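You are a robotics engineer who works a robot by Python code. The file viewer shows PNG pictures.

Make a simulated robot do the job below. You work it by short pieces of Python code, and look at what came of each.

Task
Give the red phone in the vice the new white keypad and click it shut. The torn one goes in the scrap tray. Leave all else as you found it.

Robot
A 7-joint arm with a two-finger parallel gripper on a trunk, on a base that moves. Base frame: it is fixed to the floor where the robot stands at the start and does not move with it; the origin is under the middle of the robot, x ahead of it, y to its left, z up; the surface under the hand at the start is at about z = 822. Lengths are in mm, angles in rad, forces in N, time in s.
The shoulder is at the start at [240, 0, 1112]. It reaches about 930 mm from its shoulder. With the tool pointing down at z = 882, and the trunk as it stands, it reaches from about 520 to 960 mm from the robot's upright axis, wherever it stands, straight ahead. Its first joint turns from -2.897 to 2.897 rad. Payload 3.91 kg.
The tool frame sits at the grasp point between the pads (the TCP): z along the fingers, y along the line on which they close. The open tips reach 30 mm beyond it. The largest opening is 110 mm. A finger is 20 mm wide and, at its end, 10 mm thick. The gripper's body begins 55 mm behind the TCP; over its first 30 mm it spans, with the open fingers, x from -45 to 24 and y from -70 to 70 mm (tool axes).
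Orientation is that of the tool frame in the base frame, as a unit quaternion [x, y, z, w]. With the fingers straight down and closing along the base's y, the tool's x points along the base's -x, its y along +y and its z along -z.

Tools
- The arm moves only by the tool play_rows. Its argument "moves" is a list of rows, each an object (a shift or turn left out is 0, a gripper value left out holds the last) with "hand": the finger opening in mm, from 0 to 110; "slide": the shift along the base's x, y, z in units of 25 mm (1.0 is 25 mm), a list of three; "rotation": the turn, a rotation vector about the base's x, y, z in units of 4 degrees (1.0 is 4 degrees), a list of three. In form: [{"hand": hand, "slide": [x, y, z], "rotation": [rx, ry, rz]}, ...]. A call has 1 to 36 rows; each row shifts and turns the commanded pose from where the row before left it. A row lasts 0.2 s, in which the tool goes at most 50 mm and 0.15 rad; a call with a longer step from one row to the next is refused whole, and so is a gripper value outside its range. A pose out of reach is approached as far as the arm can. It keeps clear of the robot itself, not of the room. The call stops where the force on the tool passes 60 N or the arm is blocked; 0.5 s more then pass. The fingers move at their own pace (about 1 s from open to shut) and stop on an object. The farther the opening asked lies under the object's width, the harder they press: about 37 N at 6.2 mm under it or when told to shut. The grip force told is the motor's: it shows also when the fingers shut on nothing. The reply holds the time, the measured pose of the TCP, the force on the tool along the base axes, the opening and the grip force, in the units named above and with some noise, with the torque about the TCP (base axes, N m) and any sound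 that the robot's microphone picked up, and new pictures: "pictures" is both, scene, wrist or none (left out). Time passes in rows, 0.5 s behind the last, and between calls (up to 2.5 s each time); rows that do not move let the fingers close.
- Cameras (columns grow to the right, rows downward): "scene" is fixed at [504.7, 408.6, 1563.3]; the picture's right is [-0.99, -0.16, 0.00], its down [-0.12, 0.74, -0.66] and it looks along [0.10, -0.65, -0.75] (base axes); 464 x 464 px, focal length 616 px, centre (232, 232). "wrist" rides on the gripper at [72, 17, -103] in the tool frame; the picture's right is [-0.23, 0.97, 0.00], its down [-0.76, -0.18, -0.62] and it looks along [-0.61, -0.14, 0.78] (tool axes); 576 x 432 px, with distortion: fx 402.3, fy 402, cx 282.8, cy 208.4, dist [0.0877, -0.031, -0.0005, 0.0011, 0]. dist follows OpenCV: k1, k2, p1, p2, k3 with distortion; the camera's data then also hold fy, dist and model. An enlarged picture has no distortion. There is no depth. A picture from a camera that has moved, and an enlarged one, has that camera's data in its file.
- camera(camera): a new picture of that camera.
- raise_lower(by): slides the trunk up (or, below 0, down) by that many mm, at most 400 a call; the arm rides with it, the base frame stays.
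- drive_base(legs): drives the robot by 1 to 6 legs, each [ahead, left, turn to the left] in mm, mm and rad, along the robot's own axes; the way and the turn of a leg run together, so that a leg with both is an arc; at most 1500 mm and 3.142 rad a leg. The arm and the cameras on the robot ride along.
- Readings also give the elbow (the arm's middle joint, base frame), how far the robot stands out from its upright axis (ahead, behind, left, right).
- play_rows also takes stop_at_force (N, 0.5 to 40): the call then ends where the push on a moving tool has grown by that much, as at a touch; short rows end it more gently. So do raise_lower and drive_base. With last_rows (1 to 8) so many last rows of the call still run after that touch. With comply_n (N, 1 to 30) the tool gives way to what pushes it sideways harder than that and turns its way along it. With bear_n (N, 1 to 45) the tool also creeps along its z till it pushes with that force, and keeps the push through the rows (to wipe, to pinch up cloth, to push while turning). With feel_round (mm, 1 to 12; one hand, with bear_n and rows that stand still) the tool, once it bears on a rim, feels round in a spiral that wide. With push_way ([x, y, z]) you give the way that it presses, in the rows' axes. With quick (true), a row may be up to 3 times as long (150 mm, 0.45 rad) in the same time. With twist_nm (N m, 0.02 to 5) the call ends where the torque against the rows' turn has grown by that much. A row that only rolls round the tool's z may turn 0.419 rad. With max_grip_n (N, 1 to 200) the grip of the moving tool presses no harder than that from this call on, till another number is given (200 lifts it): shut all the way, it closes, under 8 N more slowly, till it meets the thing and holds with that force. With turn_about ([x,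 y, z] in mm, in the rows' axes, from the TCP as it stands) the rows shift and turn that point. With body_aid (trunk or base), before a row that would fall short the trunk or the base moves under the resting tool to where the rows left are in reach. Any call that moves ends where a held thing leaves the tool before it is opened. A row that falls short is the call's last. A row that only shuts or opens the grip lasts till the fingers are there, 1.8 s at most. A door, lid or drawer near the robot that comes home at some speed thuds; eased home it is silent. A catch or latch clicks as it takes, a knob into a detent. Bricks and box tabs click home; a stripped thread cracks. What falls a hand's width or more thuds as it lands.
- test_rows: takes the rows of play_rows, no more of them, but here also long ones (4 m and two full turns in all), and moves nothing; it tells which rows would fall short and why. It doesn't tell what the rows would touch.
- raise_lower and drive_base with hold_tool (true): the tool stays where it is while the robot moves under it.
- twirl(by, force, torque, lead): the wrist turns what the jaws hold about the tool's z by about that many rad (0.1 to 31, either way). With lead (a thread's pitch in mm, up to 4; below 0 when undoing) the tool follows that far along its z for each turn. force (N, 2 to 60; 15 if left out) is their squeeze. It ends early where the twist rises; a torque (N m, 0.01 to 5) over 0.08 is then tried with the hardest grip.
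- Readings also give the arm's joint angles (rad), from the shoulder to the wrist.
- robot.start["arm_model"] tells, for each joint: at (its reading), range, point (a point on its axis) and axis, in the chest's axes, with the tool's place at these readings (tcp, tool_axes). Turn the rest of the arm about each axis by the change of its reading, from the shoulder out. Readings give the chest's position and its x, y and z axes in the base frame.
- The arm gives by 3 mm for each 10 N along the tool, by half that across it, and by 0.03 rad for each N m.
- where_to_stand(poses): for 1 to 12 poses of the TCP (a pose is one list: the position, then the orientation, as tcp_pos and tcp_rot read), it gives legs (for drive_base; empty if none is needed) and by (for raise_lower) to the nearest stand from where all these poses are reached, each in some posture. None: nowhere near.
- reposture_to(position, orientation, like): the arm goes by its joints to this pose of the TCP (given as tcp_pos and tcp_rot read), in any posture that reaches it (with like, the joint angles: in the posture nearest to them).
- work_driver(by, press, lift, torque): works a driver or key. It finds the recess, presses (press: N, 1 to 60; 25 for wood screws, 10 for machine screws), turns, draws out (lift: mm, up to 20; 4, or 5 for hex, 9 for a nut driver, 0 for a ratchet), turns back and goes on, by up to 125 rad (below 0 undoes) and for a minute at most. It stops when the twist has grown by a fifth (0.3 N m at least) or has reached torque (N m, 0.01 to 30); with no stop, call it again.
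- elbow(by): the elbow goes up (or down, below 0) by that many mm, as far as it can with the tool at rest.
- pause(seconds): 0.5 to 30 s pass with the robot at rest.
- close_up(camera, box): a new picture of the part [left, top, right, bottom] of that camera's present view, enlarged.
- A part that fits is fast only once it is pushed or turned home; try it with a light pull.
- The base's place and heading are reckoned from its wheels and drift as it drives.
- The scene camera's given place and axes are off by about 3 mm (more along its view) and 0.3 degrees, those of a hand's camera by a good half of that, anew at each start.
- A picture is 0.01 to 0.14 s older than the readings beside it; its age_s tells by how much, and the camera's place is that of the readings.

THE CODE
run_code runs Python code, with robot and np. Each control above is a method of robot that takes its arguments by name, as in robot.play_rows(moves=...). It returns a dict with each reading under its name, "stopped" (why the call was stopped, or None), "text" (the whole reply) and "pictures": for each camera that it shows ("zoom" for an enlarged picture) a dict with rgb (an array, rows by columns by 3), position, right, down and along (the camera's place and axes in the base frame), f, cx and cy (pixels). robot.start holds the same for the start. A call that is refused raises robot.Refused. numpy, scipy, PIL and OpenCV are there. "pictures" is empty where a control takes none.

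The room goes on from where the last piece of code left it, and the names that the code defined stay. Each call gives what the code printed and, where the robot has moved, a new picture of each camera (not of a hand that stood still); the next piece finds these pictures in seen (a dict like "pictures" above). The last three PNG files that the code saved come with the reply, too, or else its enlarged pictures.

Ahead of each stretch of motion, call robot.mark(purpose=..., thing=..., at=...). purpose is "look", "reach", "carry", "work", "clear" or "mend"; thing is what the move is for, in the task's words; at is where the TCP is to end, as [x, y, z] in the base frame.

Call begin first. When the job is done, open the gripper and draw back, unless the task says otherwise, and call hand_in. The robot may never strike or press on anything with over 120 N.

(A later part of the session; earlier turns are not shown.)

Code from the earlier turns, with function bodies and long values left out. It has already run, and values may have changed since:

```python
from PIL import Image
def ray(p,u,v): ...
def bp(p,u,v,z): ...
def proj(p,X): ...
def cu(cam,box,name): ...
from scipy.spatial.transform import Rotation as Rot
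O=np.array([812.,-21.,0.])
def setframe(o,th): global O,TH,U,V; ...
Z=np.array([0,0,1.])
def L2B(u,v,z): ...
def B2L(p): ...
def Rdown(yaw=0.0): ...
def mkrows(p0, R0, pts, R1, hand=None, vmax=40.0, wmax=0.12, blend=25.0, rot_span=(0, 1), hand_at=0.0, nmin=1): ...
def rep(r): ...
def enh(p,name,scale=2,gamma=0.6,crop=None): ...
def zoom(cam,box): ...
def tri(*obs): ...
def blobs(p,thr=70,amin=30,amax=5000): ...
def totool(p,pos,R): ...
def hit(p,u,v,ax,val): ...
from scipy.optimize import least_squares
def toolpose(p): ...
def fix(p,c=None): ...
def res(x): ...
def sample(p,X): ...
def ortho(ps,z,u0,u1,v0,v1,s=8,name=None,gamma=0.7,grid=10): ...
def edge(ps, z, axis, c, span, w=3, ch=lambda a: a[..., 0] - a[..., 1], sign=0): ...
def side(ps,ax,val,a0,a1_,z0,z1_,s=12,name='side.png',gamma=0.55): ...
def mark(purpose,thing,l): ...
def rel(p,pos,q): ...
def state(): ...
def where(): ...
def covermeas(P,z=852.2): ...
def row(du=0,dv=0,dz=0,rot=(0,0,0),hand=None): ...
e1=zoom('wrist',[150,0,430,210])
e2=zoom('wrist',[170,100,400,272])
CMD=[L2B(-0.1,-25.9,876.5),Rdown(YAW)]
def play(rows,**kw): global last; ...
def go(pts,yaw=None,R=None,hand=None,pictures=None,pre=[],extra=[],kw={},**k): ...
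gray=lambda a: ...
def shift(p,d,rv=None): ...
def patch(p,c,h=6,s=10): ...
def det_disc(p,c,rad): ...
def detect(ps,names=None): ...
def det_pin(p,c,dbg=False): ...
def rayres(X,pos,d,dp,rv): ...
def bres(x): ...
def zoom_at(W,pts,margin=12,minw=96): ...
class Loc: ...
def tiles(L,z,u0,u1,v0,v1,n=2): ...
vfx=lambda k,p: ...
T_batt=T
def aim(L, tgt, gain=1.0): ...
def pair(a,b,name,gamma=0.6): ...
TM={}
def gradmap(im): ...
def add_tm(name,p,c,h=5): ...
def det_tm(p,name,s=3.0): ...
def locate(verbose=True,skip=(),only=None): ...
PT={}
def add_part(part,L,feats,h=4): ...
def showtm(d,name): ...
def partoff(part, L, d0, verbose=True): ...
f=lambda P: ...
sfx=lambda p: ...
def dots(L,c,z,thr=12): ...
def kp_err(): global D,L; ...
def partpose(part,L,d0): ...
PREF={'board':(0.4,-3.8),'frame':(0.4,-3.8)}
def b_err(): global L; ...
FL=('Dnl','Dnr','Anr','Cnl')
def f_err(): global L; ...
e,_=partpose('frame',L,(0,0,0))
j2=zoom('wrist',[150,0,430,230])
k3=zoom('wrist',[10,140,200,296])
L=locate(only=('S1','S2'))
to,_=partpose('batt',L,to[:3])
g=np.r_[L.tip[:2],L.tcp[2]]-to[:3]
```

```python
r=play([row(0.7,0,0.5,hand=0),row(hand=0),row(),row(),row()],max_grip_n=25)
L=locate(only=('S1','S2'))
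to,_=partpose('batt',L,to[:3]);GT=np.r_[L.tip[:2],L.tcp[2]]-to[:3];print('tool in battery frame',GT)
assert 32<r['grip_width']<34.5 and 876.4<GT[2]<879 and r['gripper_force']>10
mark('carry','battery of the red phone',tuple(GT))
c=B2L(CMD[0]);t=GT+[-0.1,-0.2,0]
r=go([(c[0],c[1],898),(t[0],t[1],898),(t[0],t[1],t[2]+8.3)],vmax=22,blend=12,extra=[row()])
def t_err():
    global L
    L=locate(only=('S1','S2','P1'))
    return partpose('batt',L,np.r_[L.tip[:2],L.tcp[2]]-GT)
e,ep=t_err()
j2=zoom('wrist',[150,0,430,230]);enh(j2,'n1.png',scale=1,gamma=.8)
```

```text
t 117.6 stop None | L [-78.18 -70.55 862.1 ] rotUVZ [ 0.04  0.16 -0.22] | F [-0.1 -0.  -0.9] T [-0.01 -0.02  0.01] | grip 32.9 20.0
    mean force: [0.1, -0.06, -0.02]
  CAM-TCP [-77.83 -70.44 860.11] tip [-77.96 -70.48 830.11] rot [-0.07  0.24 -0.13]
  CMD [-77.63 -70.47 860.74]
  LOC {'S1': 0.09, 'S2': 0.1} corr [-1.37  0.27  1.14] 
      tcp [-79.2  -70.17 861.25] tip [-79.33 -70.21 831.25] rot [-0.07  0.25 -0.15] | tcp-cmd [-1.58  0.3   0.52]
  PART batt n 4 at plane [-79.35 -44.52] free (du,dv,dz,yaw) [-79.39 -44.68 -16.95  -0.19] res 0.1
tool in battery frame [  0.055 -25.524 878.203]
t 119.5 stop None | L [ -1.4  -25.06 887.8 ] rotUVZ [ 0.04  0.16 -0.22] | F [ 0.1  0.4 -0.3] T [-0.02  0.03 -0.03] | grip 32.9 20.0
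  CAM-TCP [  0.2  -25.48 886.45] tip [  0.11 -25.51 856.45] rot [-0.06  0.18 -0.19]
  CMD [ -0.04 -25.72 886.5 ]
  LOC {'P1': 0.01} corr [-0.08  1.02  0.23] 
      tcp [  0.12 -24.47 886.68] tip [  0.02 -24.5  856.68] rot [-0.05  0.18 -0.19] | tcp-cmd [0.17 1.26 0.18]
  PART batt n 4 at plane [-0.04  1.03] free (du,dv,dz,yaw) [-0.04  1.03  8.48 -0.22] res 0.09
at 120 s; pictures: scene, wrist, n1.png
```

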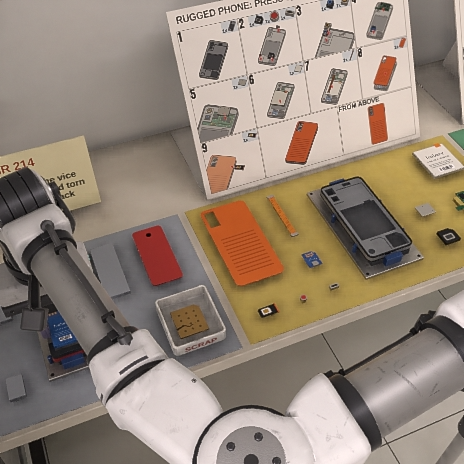

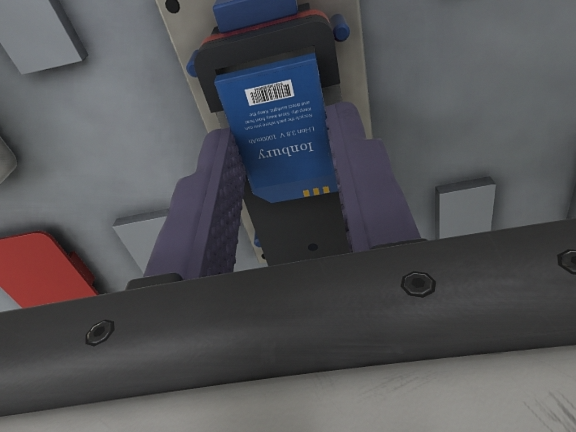

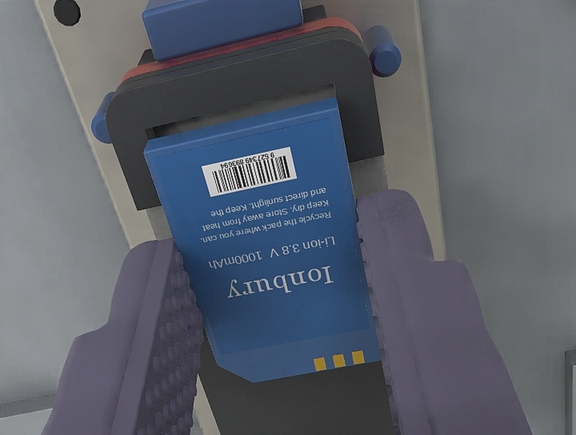

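```python
for n,c in dict(e=(-10,-36,850.6),f=(10,-29,850.6),g=(7,-48,850.6),h=(-11.5,-3.2,850.6),i=(-3.5,-3.2,850.6)).items():
    hh=2.6 if n in 'hi' else 4
    for p in T_batt:
        if not np.isnan(patch(p,c,h=hh)[0]).any():
            add_tm('_',p,c,h=hh);PT['batt'][n]=TM.pop('_');break
def pose6(part,L,d0):
    obs=[]
    for n,(c,h,g,im) in PT[part].items():
        TM['_']=(c+np.array(d0),h,g,im); zp=L.zoom([TM['_'][0]],minw=120); x=det_tm(zp,'_',s=1.8); TM.pop('_')
        if x is not None:
            d=x[0]-B2L(zp['position']);obs.append((c,d/np.linalg.norm(d)))
    cam=B2L(L.W['position']);ref=np.r_[PREF[part],obs[0][0][2]]
    f=lambda x:np.concatenate([np.cross(Rot.from_rotvec(np.deg2rad(x[3:])).apply(c-ref)+ref+x[:3]-cam,d) for c,d in obs])
    s=least_squares(f,np.r_[d0,0,0,0]);print('  POSE6 n',len(obs),s.x.round(2),'res',np.abs(s.fun).max().round(3));return s.x
TM['lens']=PT['frame']['lens']
L=locate(only=('S1','P1','Dnl','Dnr','Anr','lens'))
x6=pose6('batt',L,np.r_[L.tip[:2],L.tcp[2]]-GT)
f2=zoom('scene',[30,300,110,380]);enh(f2,'f2.png',scale=1.5)
```

```text
LOC {'P1': 0.15, 'Dnl': 0.01, 'Dnr': 0.09, 'Anr': 0.09, 'lens': 0.07} corr [-0.08  0.53  1.44] 
      tcp [  0.12 -24.95 887.9 ] tip [  0.03 -24.98 857.9 ] rot [-0.06  0.16 -0.17] | tcp-cmd [0.17 0.77 1.39]
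  POSE6 n 9 [-0.03  0.49  9.8   0.06  1.11 -0.02] res 0.015
at 120 s; pictures: f2.png
```

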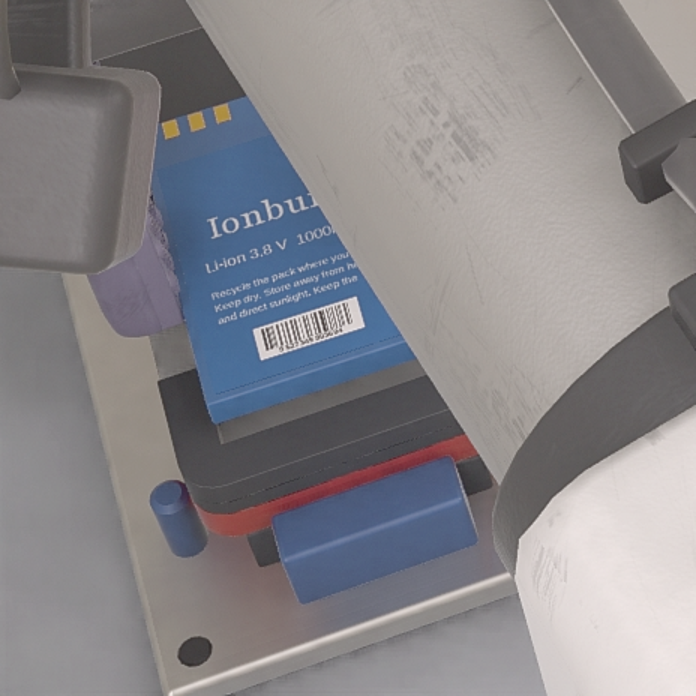

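```python
def t_err():
    global L
    L=locate(only=('S1','S2','P1'))
    return pose6('batt',L,np.r_[L.tip[:2],L.tcp[2]]-GT)
r=play([row(0.05,-0.45,-1.1),row(0.05,-0.4,-1.1),row()],stop_at_force=3)
e=t_err()
j2=zoom('wrist',[150,0,430,230]);enh(j2,'n1.png',scale=1,gamma=.8)
```

```text
t 120.3 stop None | L [ -0.87 -26.68 883.5 ] rotUVZ [ 0.04  0.16 -0.22] | F [-0.5 -0.2 -0.3] T [-0.02  0.01  0.01] | grip 32.9 19.8
  CAM-TCP [  0.24 -25.37 883.06] tip [  0.15 -25.44 853.06] rot [-0.14  0.17 -0.25]
  CMD [  0.06 -26.57 884.3 ]
  LOC {'S1': 0.0, 'P1': 0.0} corr [-0.47  0.01 -0.03] 
      tcp [ -0.23 -25.36 883.02] tip [ -0.32 -25.44 853.02] rot [-0.14  0.17 -0.25] | tcp-cmd [-0.29  1.21 -1.28]
  POSE6 n 9 [-0.41  0.05  4.92  0.01  1.1  -0.09] res 0.018
at 120 s; pictures: scene, wrist, n1.png
```

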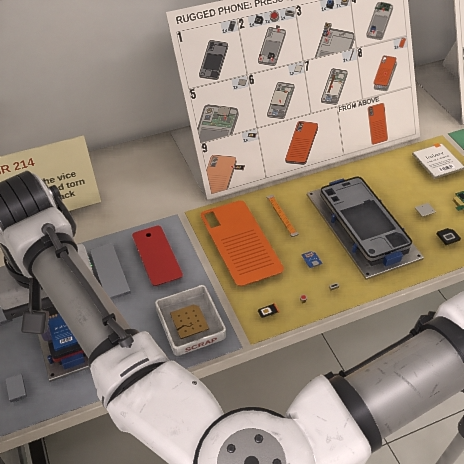

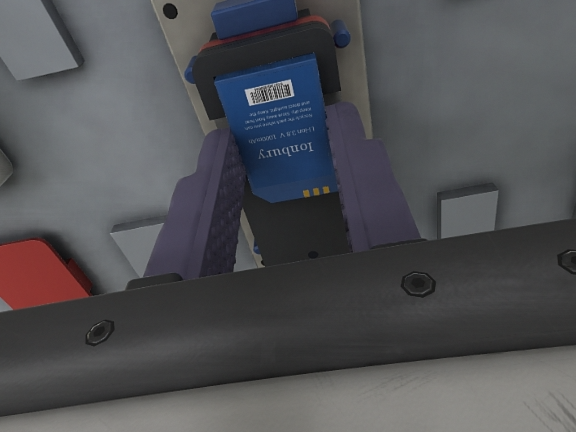

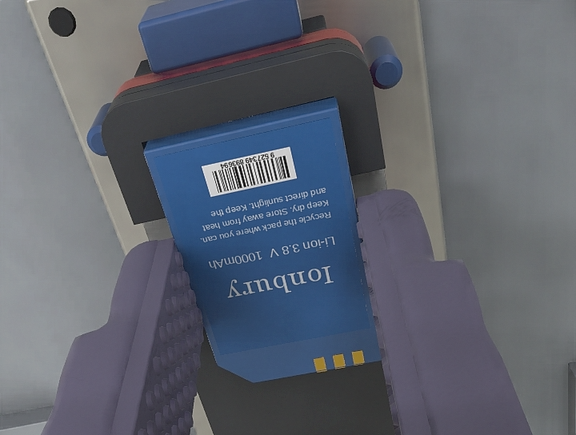

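```python
r=play([row(0.45,0,-0.2),row(0,0,-0.6)]+[row(0,0,-1.1)]*6+[row()],stop_at_force=4)
e=t_err()
j2=zoom('wrist',[150,0,430,230]);enh(j2,'n1.png',scale=1.5,gamma=.8)
```

```text
t 122.3 stop None | L [  0.52 -25.18 878.3 ] rotUVZ [ 0.04  0.16 -0.22] | F [-0.4  0.1  2.4] T [-0.   -0.06  0.03] | grip 32.9 19.8
  CAM-TCP [  0.86 -26.33 878.39] tip [  0.75 -26.34 848.39] rot [-0.02  0.21 -0.18]
  CMD [  0.51 -26.57 876.9 ]
  LOC {'S1': 0.04, 'P1': 0.03} corr [-0.39  0.54 -0.12] 
      tcp [  0.47 -25.79 878.27] tip [  0.35 -25.8  848.27] rot [-0.02  0.21 -0.17] | tcp-cmd [-0.04  0.79  1.37]
  POSE6 n 9 [ 0.26 -0.31  0.17  0.12  1.17 -0.02] res 0.013
at 122 s; pictures: scene, wrist, n1.png
```

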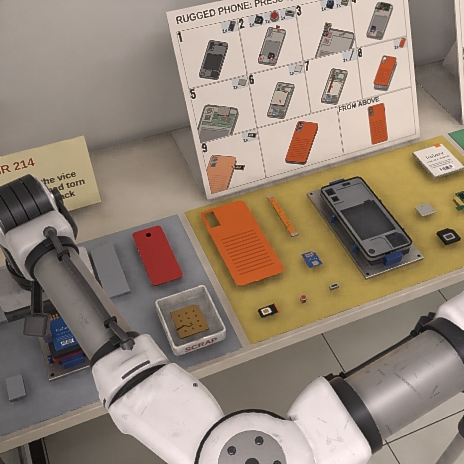

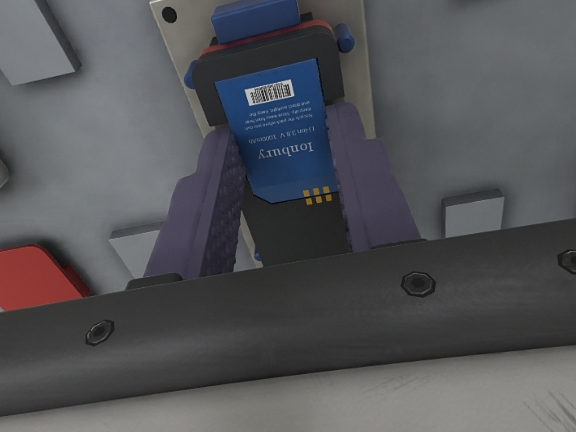

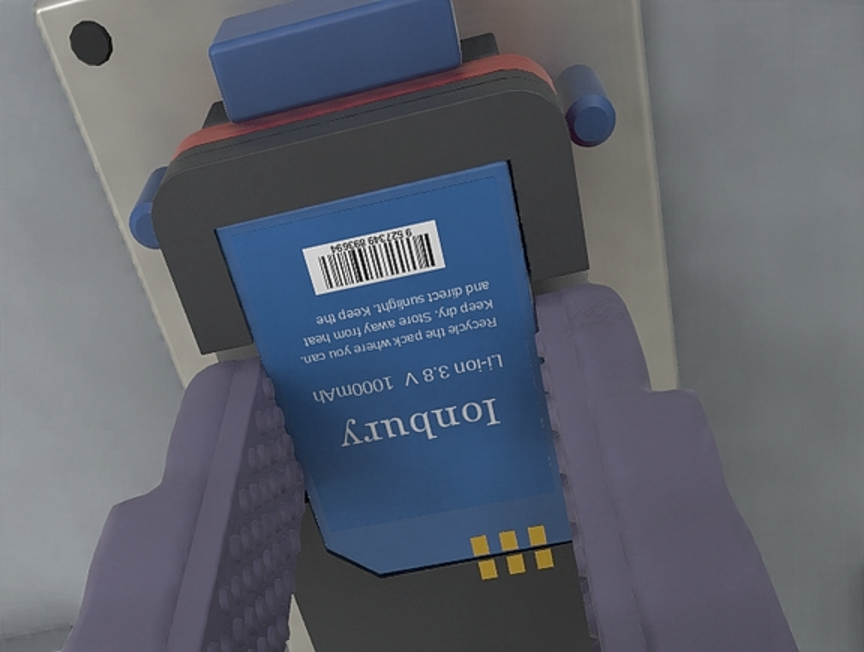

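```python
VS=[-50,-46,-42,-8,0,10,20]
def cover_edges(P,d):
    z=853+d[2]
    l=edge(P,z,0,-23.8+d[0],np.array(VS)+d[1],2.5,sign=1);rr=edge(P,z,0,24.3+d[0],np.array(VS)+d[1],2.5,sign=-1)
    n=edge(P,z-1.9,1,-60.2+d[1],np.array([-14,-7,0,7,14])+d[0],2.5 if abs(d[2])>7 else 1.2,sign=1)
    return [(0,np.array([b,a,z])) for a,b in l],[(0,np.array([b,a,z])) for a,b in rr],[(1,np.array([a,b,z-1.9])) for a,b in n]
ref_=cover_edges([vfx('e',e1),vfx('e',e2)],(0,0,0))
CL=[(g[0][0],g[0][1][2],np.polyfit([x[1-ax] for ax,x in g],[x[ax] for ax,x in g],1)) for g in ref_];print(CL)
def coverpose(L,d0):
    d0=np.array(d0,float)
    P=tiles(L,853+d0[2],-26+d0[0],26+d0[0],-63+d0[1],24+d0[1],3);E=cover_edges(P,d0);cam=B2L(L.W['position']);ref=np.array([0.2,-26.1,853])
    def f(x):
        Ri=Rot.from_rotvec(np.deg2rad(x[3:])).inv();c=Ri.apply(cam-ref-x[:3])+ref;r=[]
        for (ax,z,pl),g in zip(CL,E):
            for _,X in g:
                d=Ri.apply(X-cam);Y=c+d*(z-c[2])/d[2];r.append((Y[ax]-np.polyval(pl,Y[1-ax]))/0.04)
        return np.r_[r,x[4]/0.5]
    s=least_squares(f,np.r_[d0,0,0,0],loss='soft_l1');print('  COVER',s.x.round(2),'res',(np.abs(s.fun[:-1]).max()*0.04).round(2));return s.x
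mark('clear','battery of the red phone',(0.5,-26.5,886))
r=play([row(0,0,0.8,hand=43),row(hand=43),row(0,0,3),row(0,0,5)])
L=locate(only=('S1','P1'));e=pose6('batt',L,(0.2,-0.3,0))
j1=zoom('wrist',[150,0,430,230])
assert abs(e[2])<0.7 and abs(e[4])<0.6
mark('reach','back cover of the red phone',(160.2,48.2,854.2))
r=go([(0.5,-26.5,900),(160.2,47.6,900),(160.2,47.6,867)],hand=58,hand_at=0.2,vmax=34,blend=18,extra=[row()])
L=locate(only=('Anr',))
co=coverpose(L,(160.2,74.2,-24))
j2=zoom('wrist',[150,0,430,230]);pair(j1,j2,'j.png')
h1=zoom('scene',[22,275,122,375]);enh(h1,'h1.png')
```

```text
[(0, np.float64(853.0), array([  0.005, -23.715])), (0, np.float64(853.0), array([ 0.007, 24.391])), (1, np.float64(851.1), array([ -0.007, -60.2  ]))]
t 123.9 stop None | L [ -0.64 -26.7  886.2 ] rotUVZ [ 0.14  0.21 -0.22] | F [ 0.2 -1.3  0.4] T [ 0.01 -0.01 -0.01] | grip 42.8 0.1
  CAM-TCP [ -0.02 -26.26 885.77] tip [ -0.07 -26.21 855.77] rot [ 0.1   0.11 -0.22]
  CMD [  0.51 -26.57 885.7 ]
  LOC {'S1': 0.03, 'P1': 0.02} corr [ 0.32  0.43 -0.35] 
      tcp [  0.3  -25.83 885.42] tip [  0.25 -25.78 855.42] rot [ 0.1   0.1  -0.22] | tcp-cmd [-0.2   0.74 -0.28]
  POSE6 n 9 [ 0.11 -0.32  0.08  0.07 -0.06 -0.05] res 0.011
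t 126.4 stop None | L [160.15  47.76 867.  ] rotUVZ [ 0.04  0.16 -0.22] | F [-0.5 -0.  -0.5] T [ 0.02 -0.   -0.02] | grip 58.0 0.0
  CAM-TCP [160.82  48.99 866.95] tip [160.76  49.   836.95] rot [ 0.01  0.12 -0.1 ]
  CMD [160.2  47.6 867. ]
  LOC {} corr [0. 0. 0.] 
      tcp [160.82  48.99 866.95] tip [160.76  49.   836.95] rot [ 0.01  0.12 -0.1 ] | tcp-cmd [ 0.62  1.39 -0.05]
  COVER [160.65  74.5  -23.33  -0.17  -0.23   0.06] res 0.03
at 126 s; pictures: scene, wrist, j.png, h1.png
```

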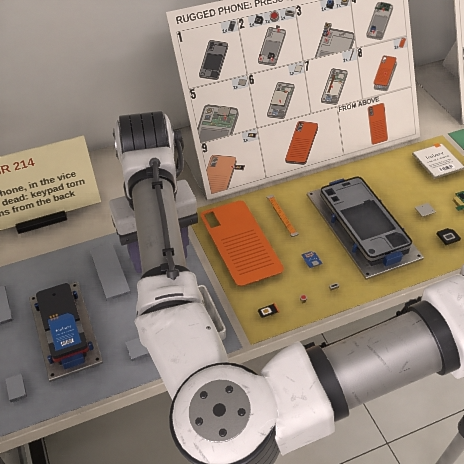

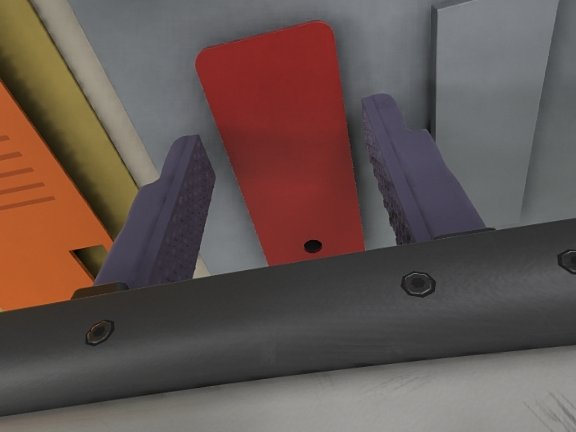

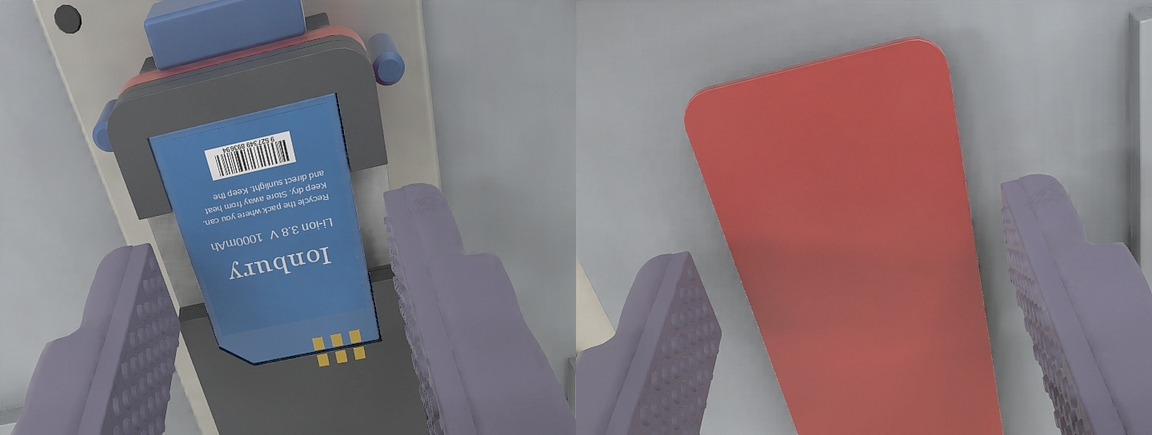

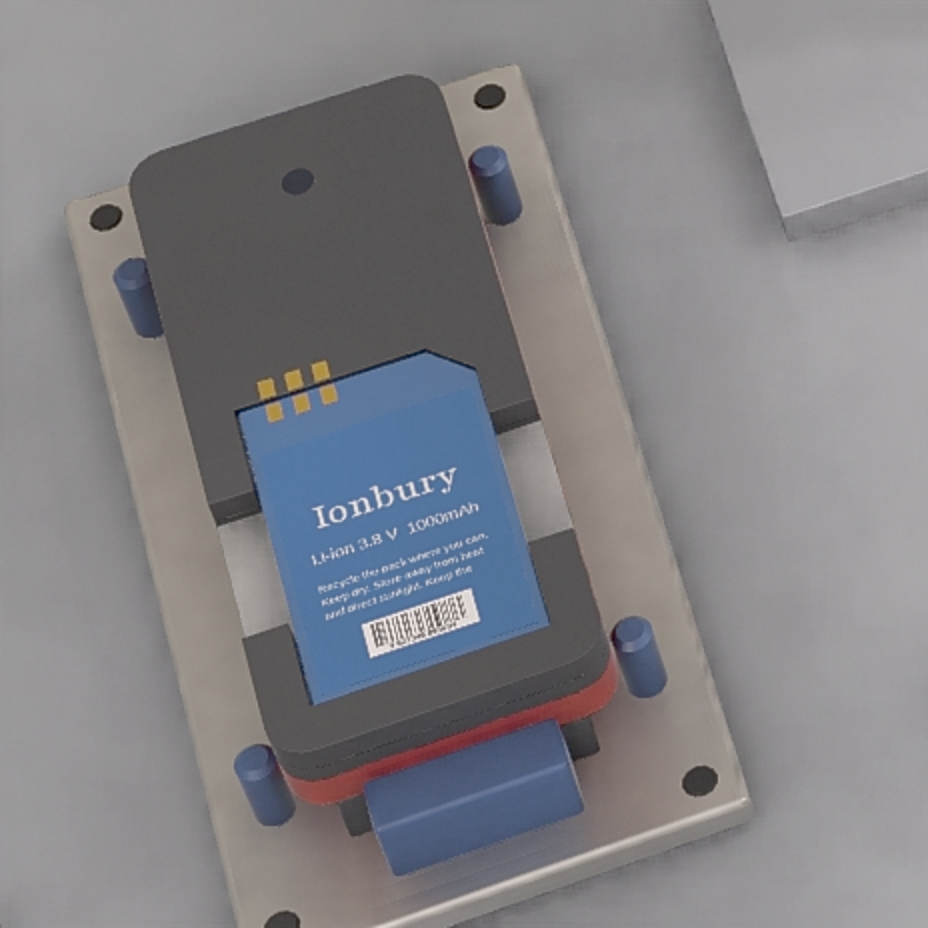

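```python
r=go([aim(L,np.array([0.05,-26.1,884])+co[:3],0.9),aim(L,np.array([0.05,-26.1,877.7])+co[:3],0.9)],vmax=5,blend=2,extra=[row()],kw=dict(stop_at_force=4))
L=locate(only=('none',))
co=coverpose(L,co[:3]);g=np.r_[L.tip[:2],L.tcp[2]]-co[:3];print('tool in cover frame',g)
Image.fromarray(np.zeros((8,8,3),np.uint8)).save('blank.png')
```

```text
t 127.6 stop None | L [159.66  46.18 854.5 ] rotUVZ [ 0.04  0.16 -0.22] | F [ 0.6 -0.1  0.5] T [-0.   -0.02  0.  ] | grip 58.0 0.1
  CAM-TCP [159.68  46.46 853.78] tip [159.67  46.42 823.78] rot [-0.08  0.02 -0.04]
  CMD [160.2   47.14 854.41]
  LOC {} corr [0. 0. 0.] 
      tcp [159.68  46.46 853.78] tip [159.67  46.42 823.78] rot [-0.08  0.02 -0.04] | tcp-cmd [-0.51 -0.69 -0.64]
  COVER [159.55  73.7  -23.75  -0.26  -0.46   0.13] res 0.03
tool in cover frame [  0.122 -27.285 877.527]
at 128 s; pictures: scene, wrist, blank.png
```

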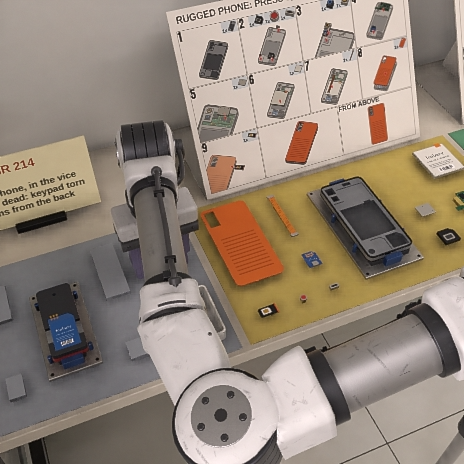

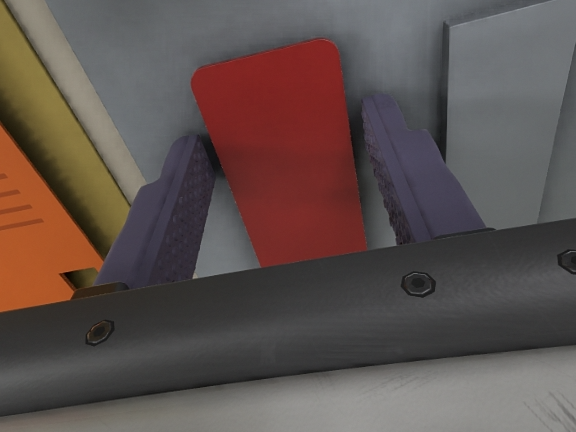

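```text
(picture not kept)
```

```python
r=play([row(0,0.9,0.2,hand=0)]+[row()]*4,max_grip_n=200)
L=locate(only=('none',))
co=coverpose(L,co[:3]);GC=np.r_[L.tip[:2],L.tcp[2]]-co[:3];print('tool in cover frame',GC)
def c_err():
    global L
    L=locate(only=('S1','S2','P1'))
    return coverpose(L,np.r_[L.tip[:2],L.tcp[2]]-GC)
if 46<r['grip_width']<48.5 and 876.6<GC[2]<879.5 and abs(GC[1]+26.1)<1.3:
    mark('carry','back cover of the red phone',tuple(GC))
    c=B2L(CMD[0]);t=GC+[0.15,-0.7,0.3]
    r=go([(c[0],c[1],902),(t[0],t[1],902),(t[0],t[1],t[2]+7.3)],vmax=32,blend=16,extra=[row()])
    e=c_err()
j2=zoom('wrist',[150,0,430,230]);enh(j2,'n1.png',scale=1,gamma=.8)
```

```text
t 129.2 stop None | L [160.41  47.6  855.9 ] rotUVZ [ 0.04  0.16 -0.22] | F [-0.4  0.3  0.6] T [-0.01 -0.   -0.03] | grip 46.9 36.8
    mean force: [-0.06, 0.19, 0.19]
  CAM-TCP [159.58  47.79 854.31] tip [159.48  47.78 824.31] rot [-0.01  0.19 -0.15]
  CMD [160.2   48.04 854.61]
  LOC {} corr [0. 0. 0.] 
      tcp [159.58  47.79 854.31] tip [159.48  47.78 824.31] rot [-0.01  0.19 -0.15] | tcp-cmd [-0.62 -0.26 -0.31]
  COVER [159.44  74.03 -23.41  -0.14  -0.96   0.06] res 0.03
tool in cover frame [  0.035 -26.253 877.714]
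t 131.6 stop None | L [  0.47 -26.79 885.9 ] rotUVZ [ 0.04  0.16 -0.22] | F [-0.5 -0.4 -0.2] T [0. 0. 0.] | grip 46.9 36.8
  CAM-TCP [  1.47 -27.41 886.39] tip [  1.37 -27.42 856.39] rot [-0.02  0.19 -0.13]
  CMD [  0.19 -26.95 885.31]
  LOC {'S1': 0.0, 'P1': 0.01} corr [-0.74  0.99  0.3 ] 
      tcp [  0.73 -26.42 886.69] tip [  0.63 -26.43 856.69] rot [-0.02  0.19 -0.13] | tcp-cmd [0.55 0.53 1.38]
  COVER [ 0.63 -0.73  8.97 -0.1  -0.59  0.09] res 0.04
at 132 s; pictures: scene, wrist, n1.png
```

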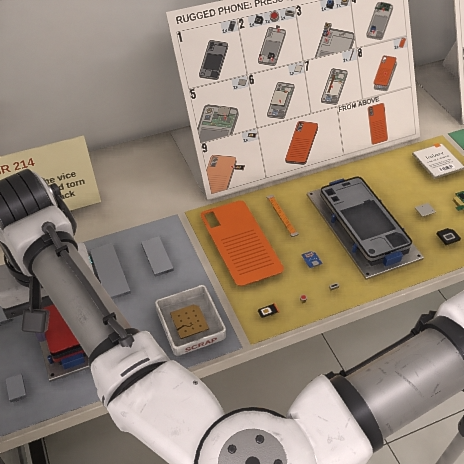

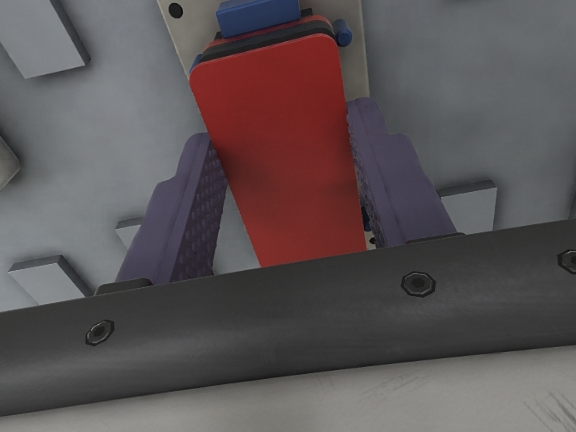

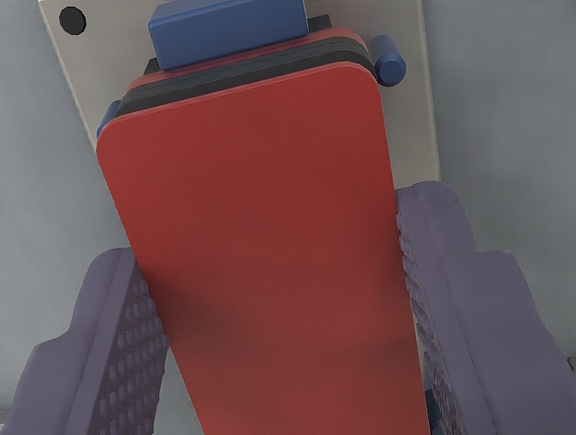

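```python
def prof(p,z,v0):
    t=np.arange(v0-1,v0+1.5,0.1);a,b=np.meshgrid(np.linspace(-5,5,21),t)
    g=sample(p,O+a[...,None]*U+b[...,None]*V+z*Z).mean(1);return t,g
t,g=prof(vfx('e',e1),851.1,-60.2);print(np.c_[t,g[:,0]-g[:,1],g[:,1]].round(1).T.tolist())
t,g=prof(L.fx(j2),851.1+e[2],-60.2+e[1]);print(np.c_[t,g[:,0]-g[:,1],g[:,1]].round(1).T.tolist())
```

```text
[[-61.2, -61.1, -61.0, -60.9, -60.8, -60.7, -60.6, -60.5, -60.4, -60.3, -60.2, -60.1, -60.0, -59.9, -59.8, -59.7, -59.6, -59.5, -59.4, -59.3, -59.2, -59.1, -59.0, -58.9, -58.8], [-2.4, -2.4, -2.4, -2.4, -2.2, -2.2, -1.8, 0.2, 5.6, 16.8, 33.3, 50.4, 63.4, 71.2, 76.2, 80.7, 84.8, 87.5, 88.4, 88.2, 87.8, 87.5, 87.4, 87.4, 87.4], [42.7, 43.1, 43.1, 43.1, 42.9, 43.3, 43.6, 42.2, 38.6, 39.6, 48.2, 52.5, 49.6, 46.2, 44.4, 41.3, 42.6, 51.4, 53.6, 43.1, 36.7, 37.1, 38.1, 38.0, 37.8]]
[[-61.9, -61.8, -61.7, -61.6, -61.5, -61.4, -61.3, -61.2, -61.1, -61.0, -60.9, -60.8, -60.7, -60.6, -60.5, -60.4, -60.3, -60.2, -60.1, -60.0, -59.9, -59.8, -59.7, -59.6, -59.5], [1.9, 1.9, 2.2, 2.4, 2.4, 2.5, 3.0, 4.7, 9.6, 18.9, 33.0, 48.5, 61.6, 70.3, 75.6, 79.1, 81.8, 83.5, 83.9, 83.5, 82.9, 82.5, 82.5, 82.4, 82.4], [30.7, 30.7, 30.5, 30.3, 30.1, 30.0, 29.8, 29.3, 25.4, 21.3, 30.6, 50.5, 60.0, 55.6, 51.3, 47.5, 45.0, 48.8, 49.9, 41.5, 34.1, 34.3, 35.6, 35.4, 35.1]]
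at 132 s; pictures: none, as the robot has not moved
```

```python
r=play([row(-0.25,0.35,-1.3,rot=(0,0,-0.02)),row(-0.2,0.3,-1.2,rot=(0,0,-0.02)),row(0,0,-0.8),row(0,0,-0.6),row()],stop_at_force=3)
e=c_err()
j2=zoom('wrist',[150,0,430,230]);enh(j2,'n1.png',scale=1,gamma=.8)
```

```text
t 132.9 stop None | L [ -1.05 -27.74 882.1 ] rotUVZ [-0.01  0.26 -0.32] | F [-0.9 -0.   0.1] T [ 0.03 -0.02 -0.01] | grip 46.9 36.7
  CAM-TCP [  1.47 -25.74 880.99] tip [  1.45 -25.73 850.99] rot [ 0.02  0.03 -0.15]
  CMD [ -0.26 -26.3  881.41]
  LOC {'S1': 0.07, 'P1': 0.06} corr [-0.8  -0.33  0.15] 
      tcp [  0.67 -26.07 881.15] tip [  0.66 -26.06 851.15] rot [ 0.02  0.03 -0.16] | tcp-cmd [ 0.94  0.23 -0.27]
  COVER [ 0.62 -0.36  3.38 -0.09 -0.92  0.07] res 0.04
at 133 s; pictures: scene, wrist, n1.png
```

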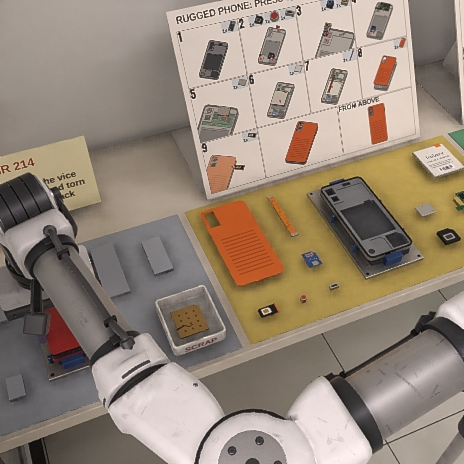

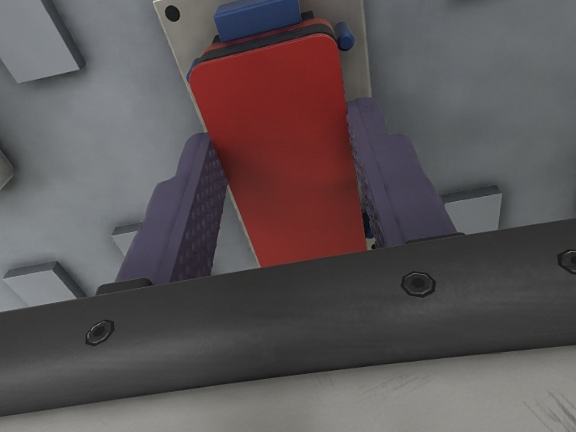

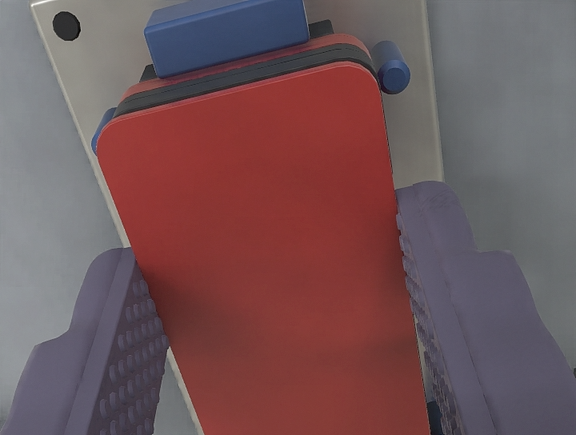

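```python
r=play([row(-0.25,0.1,-0.4,rot=(0,0.12,0)),row(-0.2,0.1,-0.6,rot=(0,0.12,0))]+[row(0,0,-0.8)]*5,stop_at_force=3)
e=c_err()
j2=zoom('wrist',[150,0,430,230]);enh(j2,'n1.png',scale=1,gamma=.8)
```

```text
t 134.9 stop stopped in row 7: the force on the tool changed by as much as was asked; the commanded pose now lies on the row's line, as far along as the tool got | L [ -0.44 -26.36 877.8 ] rotUVZ [-0.02  0.51 -0.17] | F [ 1.4 -0.5 -1.2] T [-0.02  0.13 -0.02] | grip 46.9 36.5
    heard: snap
    stopped in row 7: the force on the tool changed by as much as was asked; the commanded pose now lies on the row's line, as far along as the tool got
  CAM-TCP [ -0.27 -26.32 878.91] tip [ -0.45 -26.34 848.91] rot [-0.05  0.35 -0.19]
  CMD [ -0.71 -26.1  878.35]
  LOC {'S1': 0.02, 'P1': 0.02} corr [ 0.49  0.64 -1.37] 
      tcp [  0.22 -25.67 877.54] tip [  0.04 -25.7  847.54] rot [-0.05  0.35 -0.19] | tcp-cmd [ 0.93  0.43 -0.81]
  COVER [ 0.04  0.03 -0.23 -0.18 -0.7   0.01] res 0.03
at 135 s; pictures: scene, wrist, n1.png
```

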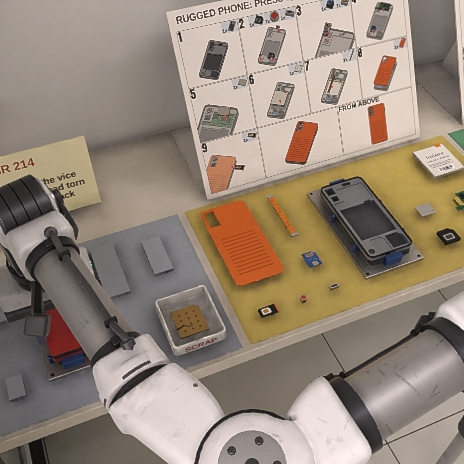

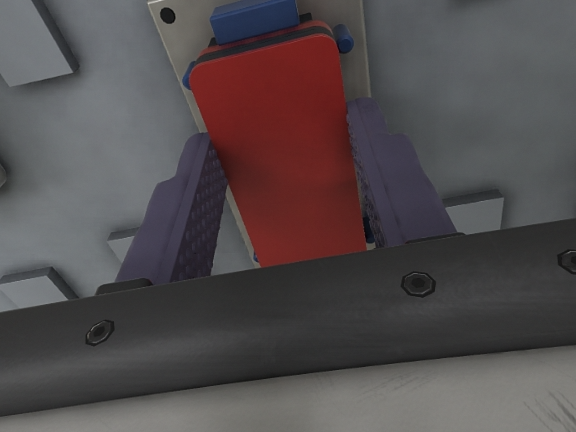

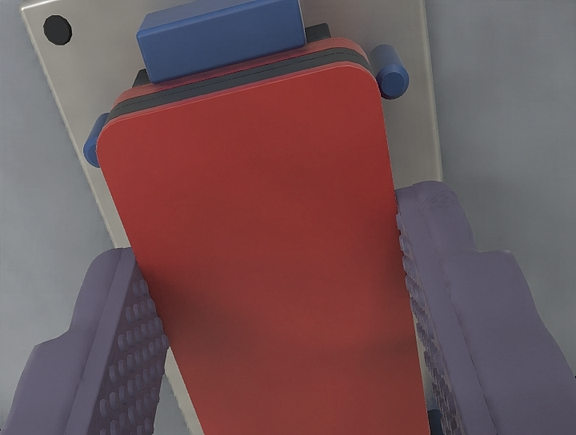

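```python
CMD[0][2]=L.tcp[2]
mark('work','back cover of the red phone',tuple(L.tcp))
r=play([row(0.2,0,-1.5),row(0,0,-2),row(0,0,-1.7),row(),row()],stop_at_force=18)
e=c_err()
r=play([row(0,0,2),row(0,0,2.2),row(0,0,1.1),row(0,0,0.4),row(),row(),row()])
e=c_err()
j2=zoom('wrist',[150,0,430,210]);pair(e1,j2,'j.png')
```

```text
t 136.1 stop None | L [ -0.35 -26.41 877.7 ] rotUVZ [ 0.08  0.57 -0.17] | F [ 2.  -0.8  8.9] T [-0.01  0.17 -0.04] | grip 46.9 37.4
    mean force: [-1.56, 0.04, 9.58]
  CAM-TCP [  1.35 -26.28 877.13] tip [  1.1  -26.2  847.13] rot [ 0.15  0.49 -0.16]
  CMD [ -0.51 -26.1  872.34]
  LOC {'S1': 0.0, 'P1': 0.01} corr [-1.07  0.48  0.25] 
      tcp [  0.29 -25.8  877.38] tip [  0.03 -25.72 847.38] rot [ 0.16  0.49 -0.16] | tcp-cmd [0.8  0.31 5.04]
  COVER [ 0.04 -0.02 -0.34  0.07 -0.56  0.06] res 0.03
t 137.5 stop None | L [ -0.44 -26.36 877.8 ] rotUVZ [-0.02  0.51 -0.17] | F [ 4.  -2.5 -0.5] T [0.   0.2  0.01] | grip 46.9 36.7
    mean force: [-4.4, -0.3, -0.48]
  CAM-TCP [ -0.19 -26.75 877.02] tip [ -0.41 -26.8  847.02] rot [-0.1   0.43 -0.24]
  CMD [ -0.51 -26.1  878.04]
  LOC {'S1': 0.0, 'P1': 0.01} corr [0.45 1.17 0.36] 
      tcp [  0.27 -25.58 877.38] tip [  0.04 -25.64 847.38] rot [-0.1   0.43 -0.24] | tcp-cmd [ 0.78  0.52 -0.66]
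  COVER [ 0.06  0.08 -0.38 -0.27 -0.59 -0.03] res 0.03
at 138 s; pictures: scene, wrist, j.png
```

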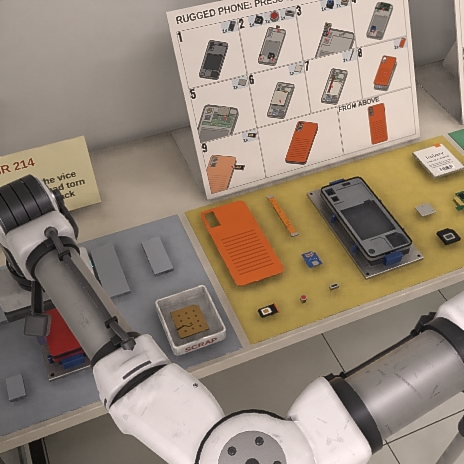

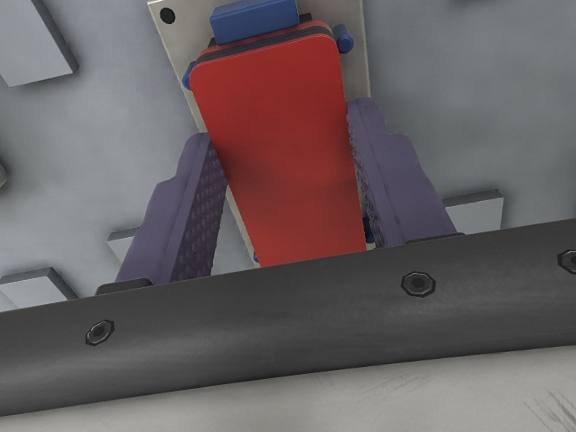

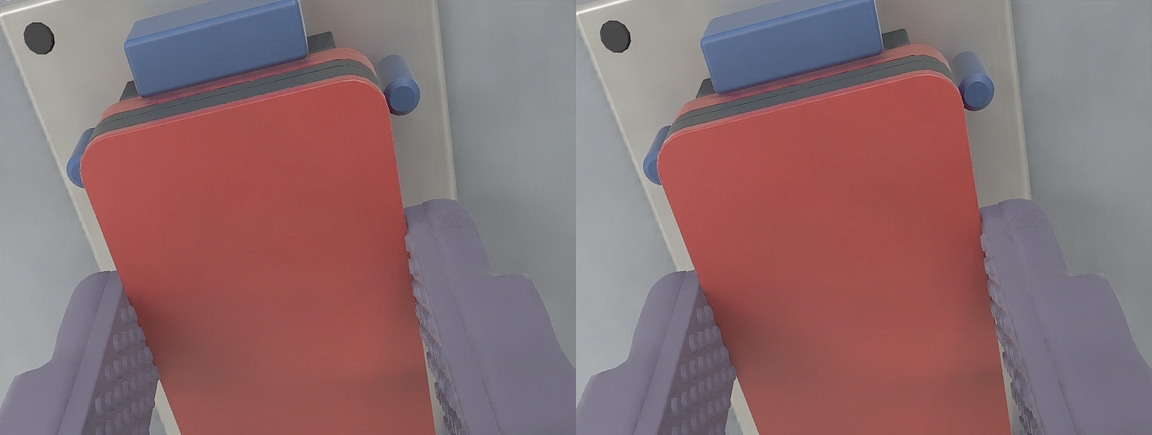

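```python
r=play([row(0.3,-0.1,0.6),row(0.2,-0.1,0.5),row(),row(),row()])
e=c_err()
Image.fromarray(np.zeros((8,8,3),np.uint8)).save('blank.png')
```

```text
t 138.6 stop None | L [ -0.61 -26.83 880.3 ] rotUVZ [-0.11  0.2  -0.07] | F [-0.  -0.4 -0.1] T [-0.01  0.01 -0.01] | grip 46.9 37.4
    mean force: [-0.27, 0.1, -0.59]
    heard: pop
  CAM-TCP [  1.01 -25.75 880.1 ] tip [  0.96 -25.73 850.1 ] rot [ 0.04  0.1  -0.11]
  CMD [ -0.01 -26.3  879.14]
  LOC {'S1': 0.03, 'P1': 0.03} corr [-0.62  0.02  0.08] 
      tcp [  0.39 -25.74 880.19] tip [  0.34 -25.71 850.19] rot [ 0.04  0.11 -0.11] | tcp-cmd [0.41 0.57 1.05]
  COVER [ 0.33  0.    2.41 -0.05 -0.82  0.1 ] res 0.03
at 139 s; pictures: scene, wrist, blank.png
```

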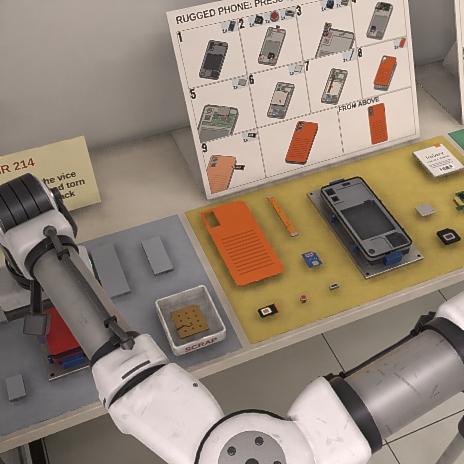

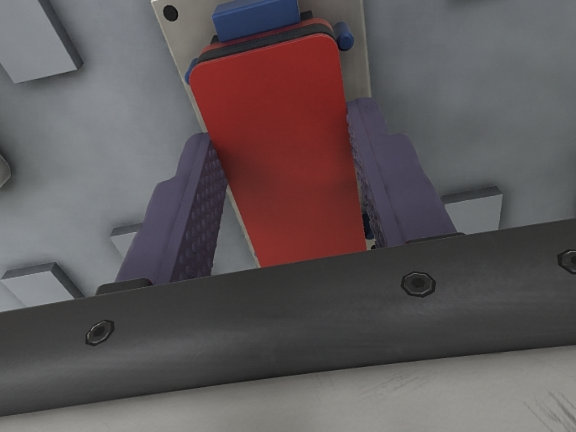

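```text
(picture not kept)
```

```python
mark('mend','back cover of the red phone',(0.1,-25.7,877.4))
r=play([row(0,0,2,rot=(0,0.2,-0.02)),row(-0.1,0,2.5,rot=(0,0.2,-0.02)),row(0,0,1),row()])
e=c_err()
j2=zoom('wrist',[150,0,430,230]);enh(j2,'n1.png',scale=1,gamma=.8)
f2=zoom('scene',[30,300,110,380]);enh(f2,'f2.png',scale=1.5)
```

```text
t 139.5 stop None | L [  1.39 -26.06 885.8 ] rotUVZ [ 0.12  0.72 -0.07] | F [-0.2  0.4 -1.1] T [-0.   -0.02  0.01] | grip 46.9 37.2
  CAM-TCP [  2.16 -25.73 884.03] tip [  1.84 -25.63 854.03] rot [ 0.18  0.61 -0.09]
  CMD [ -0.11 -26.3  884.64]
  LOC {'S1': 0.04, 'P1': 0.04} corr [-1.2  -0.21  0.21] 
      tcp [  0.96 -25.93 884.23] tip [  0.64 -25.84 854.23] rot [ 0.18  0.62 -0.09] | tcp-cmd [ 1.07  0.37 -0.41]
  COVER [ 0.65 -0.15  6.49  0.07 -0.42  0.11] res 0.03
at 140 s; pictures: scene, wrist, n1.png, f2.png
```

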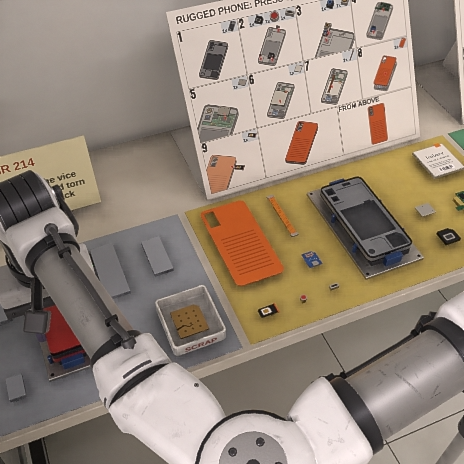

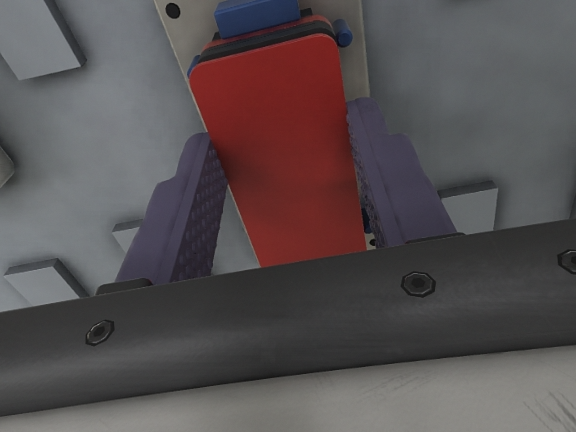

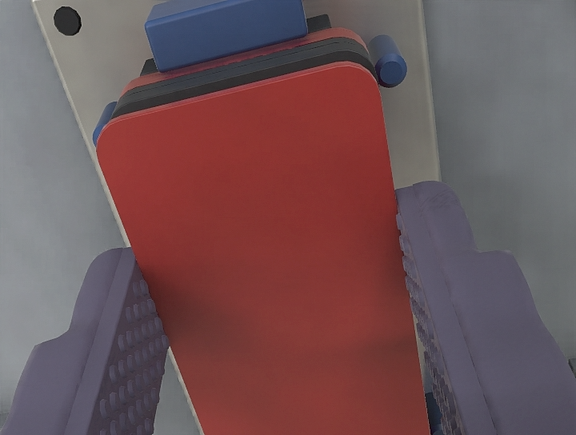

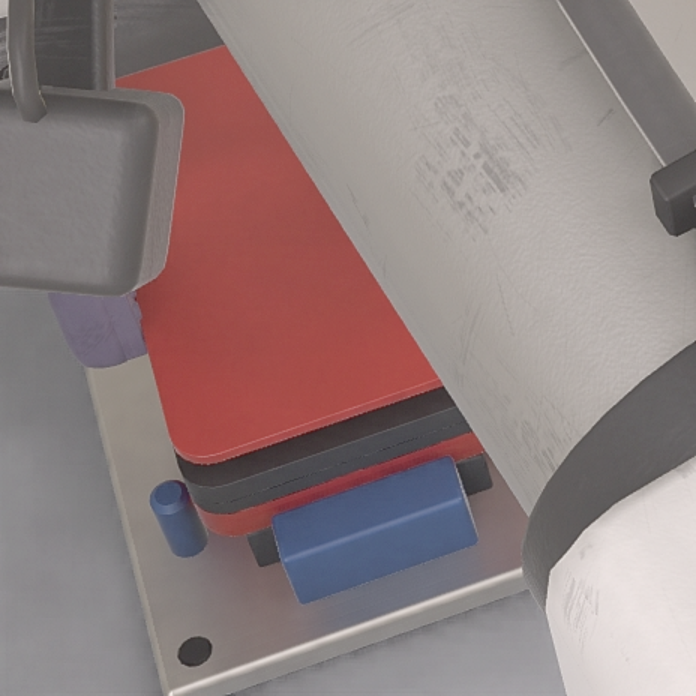

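```python
r=play([row(-0.35,0.05,-1.2,rot=(-0.04,0,-0.03)),row(-0.2,0.05,-1.3,rot=(-0.04,0,-0.03)),row(0,0,-1.3)]+[row(0,0,-0.9)]*6,stop_at_force=4)
e=c_err()
j2=zoom('wrist',[150,0,430,230]);enh(j2,'n1.png',scale=1,gamma=.8)
```

```text
t 141.9 stop stopped in row 9: the force on the tool changed by as much as was asked; the commanded pose now lies on the row's line, as far along as the tool got | L [ -0.67 -25.98 878.1 ] rotUVZ [ 0.12  0.72 -0.17] | F [ 0.9 -1.2 -1.1] T [-0.06 -0.02  0.01] | grip 46.9 37.1
    heard: snap
    stopped in row 9: the force on the tool changed by as much as was asked; the commanded pose now lies on the row's line, as far along as the tool got
  CAM-TCP [  0.4  -26.22 877.4 ] tip [  0.11 -26.22 847.4 ] rot [-0.01  0.56 -0.09]
  CMD [ -0.66 -26.2  877.75]
  LOC {'S1': 0.06, 'P1': 0.06} corr [-0.12  0.55 -0.02] 
      tcp [  0.28 -25.67 877.39] tip [ -0.01 -25.68 847.39] rot [-0.01  0.56 -0.1 ] | tcp-cmd [ 0.94  0.53 -0.37]
  COVER [ 0.01  0.04 -0.37 -0.12 -0.38  0.13] res 0.03
at 142 s; pictures: scene, wrist, n1.png
```

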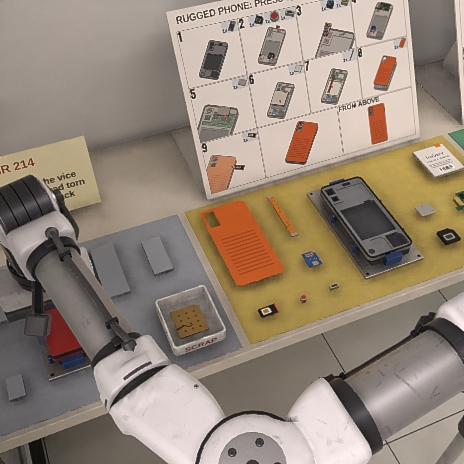

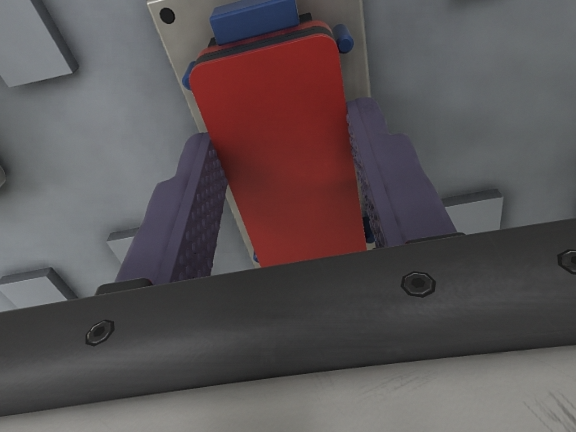

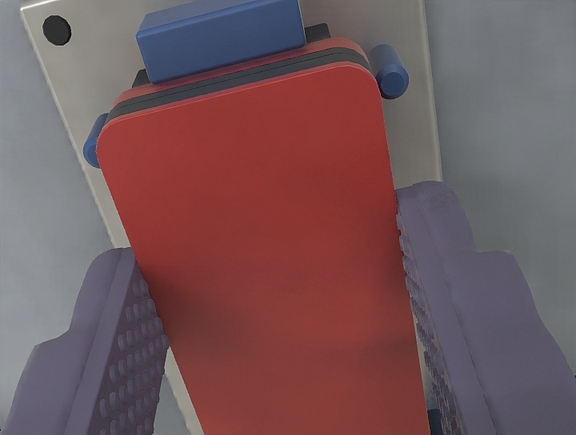

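```python
CMD[0][2]=L.tcp[2]
mark('work','back cover of the red phone',tuple(L.tcp))
r=play([row(0,0,0.25)]*3+[row(),row()],stop_at_force=2.0)
e=c_err()
Image.fromarray(np.zeros((8,8,3),np.uint8)).save('blank.png')
```

```text
t 143.0 stop stopped in row 3: the force on the tool changed by as much as was asked; the commanded pose now lies on the row's line, as far along as the tool got | L [ -0.7  -25.84 878.2 ] rotUVZ [-0.08  0.61 -0.32] | F [ 3.9 -1.2 -1.6] T [-0.01 -0.02 -0.02] | grip 46.9 36.8
    stopped in row 3: the force on the tool changed by as much as was asked; the commanded pose now lies on the row's line, as far along as the tool got
  CAM-TCP [ -0.47 -25.04 876.76] tip [ -0.72 -25.08 846.76] rot [-0.07  0.47 -0.2 ]
  CMD [ -0.66 -26.2  877.48]
  LOC {'S1': 0.02, 'P1': 0.01} corr [ 0.63 -0.62  0.73] 
      tcp [  0.16 -25.66 877.48] tip [ -0.08 -25.7  847.49] rot [-0.07  0.46 -0.21] | tcp-cmd [0.83 0.54 0.01]
  COVER [-0.05  0.03 -0.23 -0.1  -0.44  0.02] res 0.03
at 143 s; pictures: scene, wrist, blank.png
```

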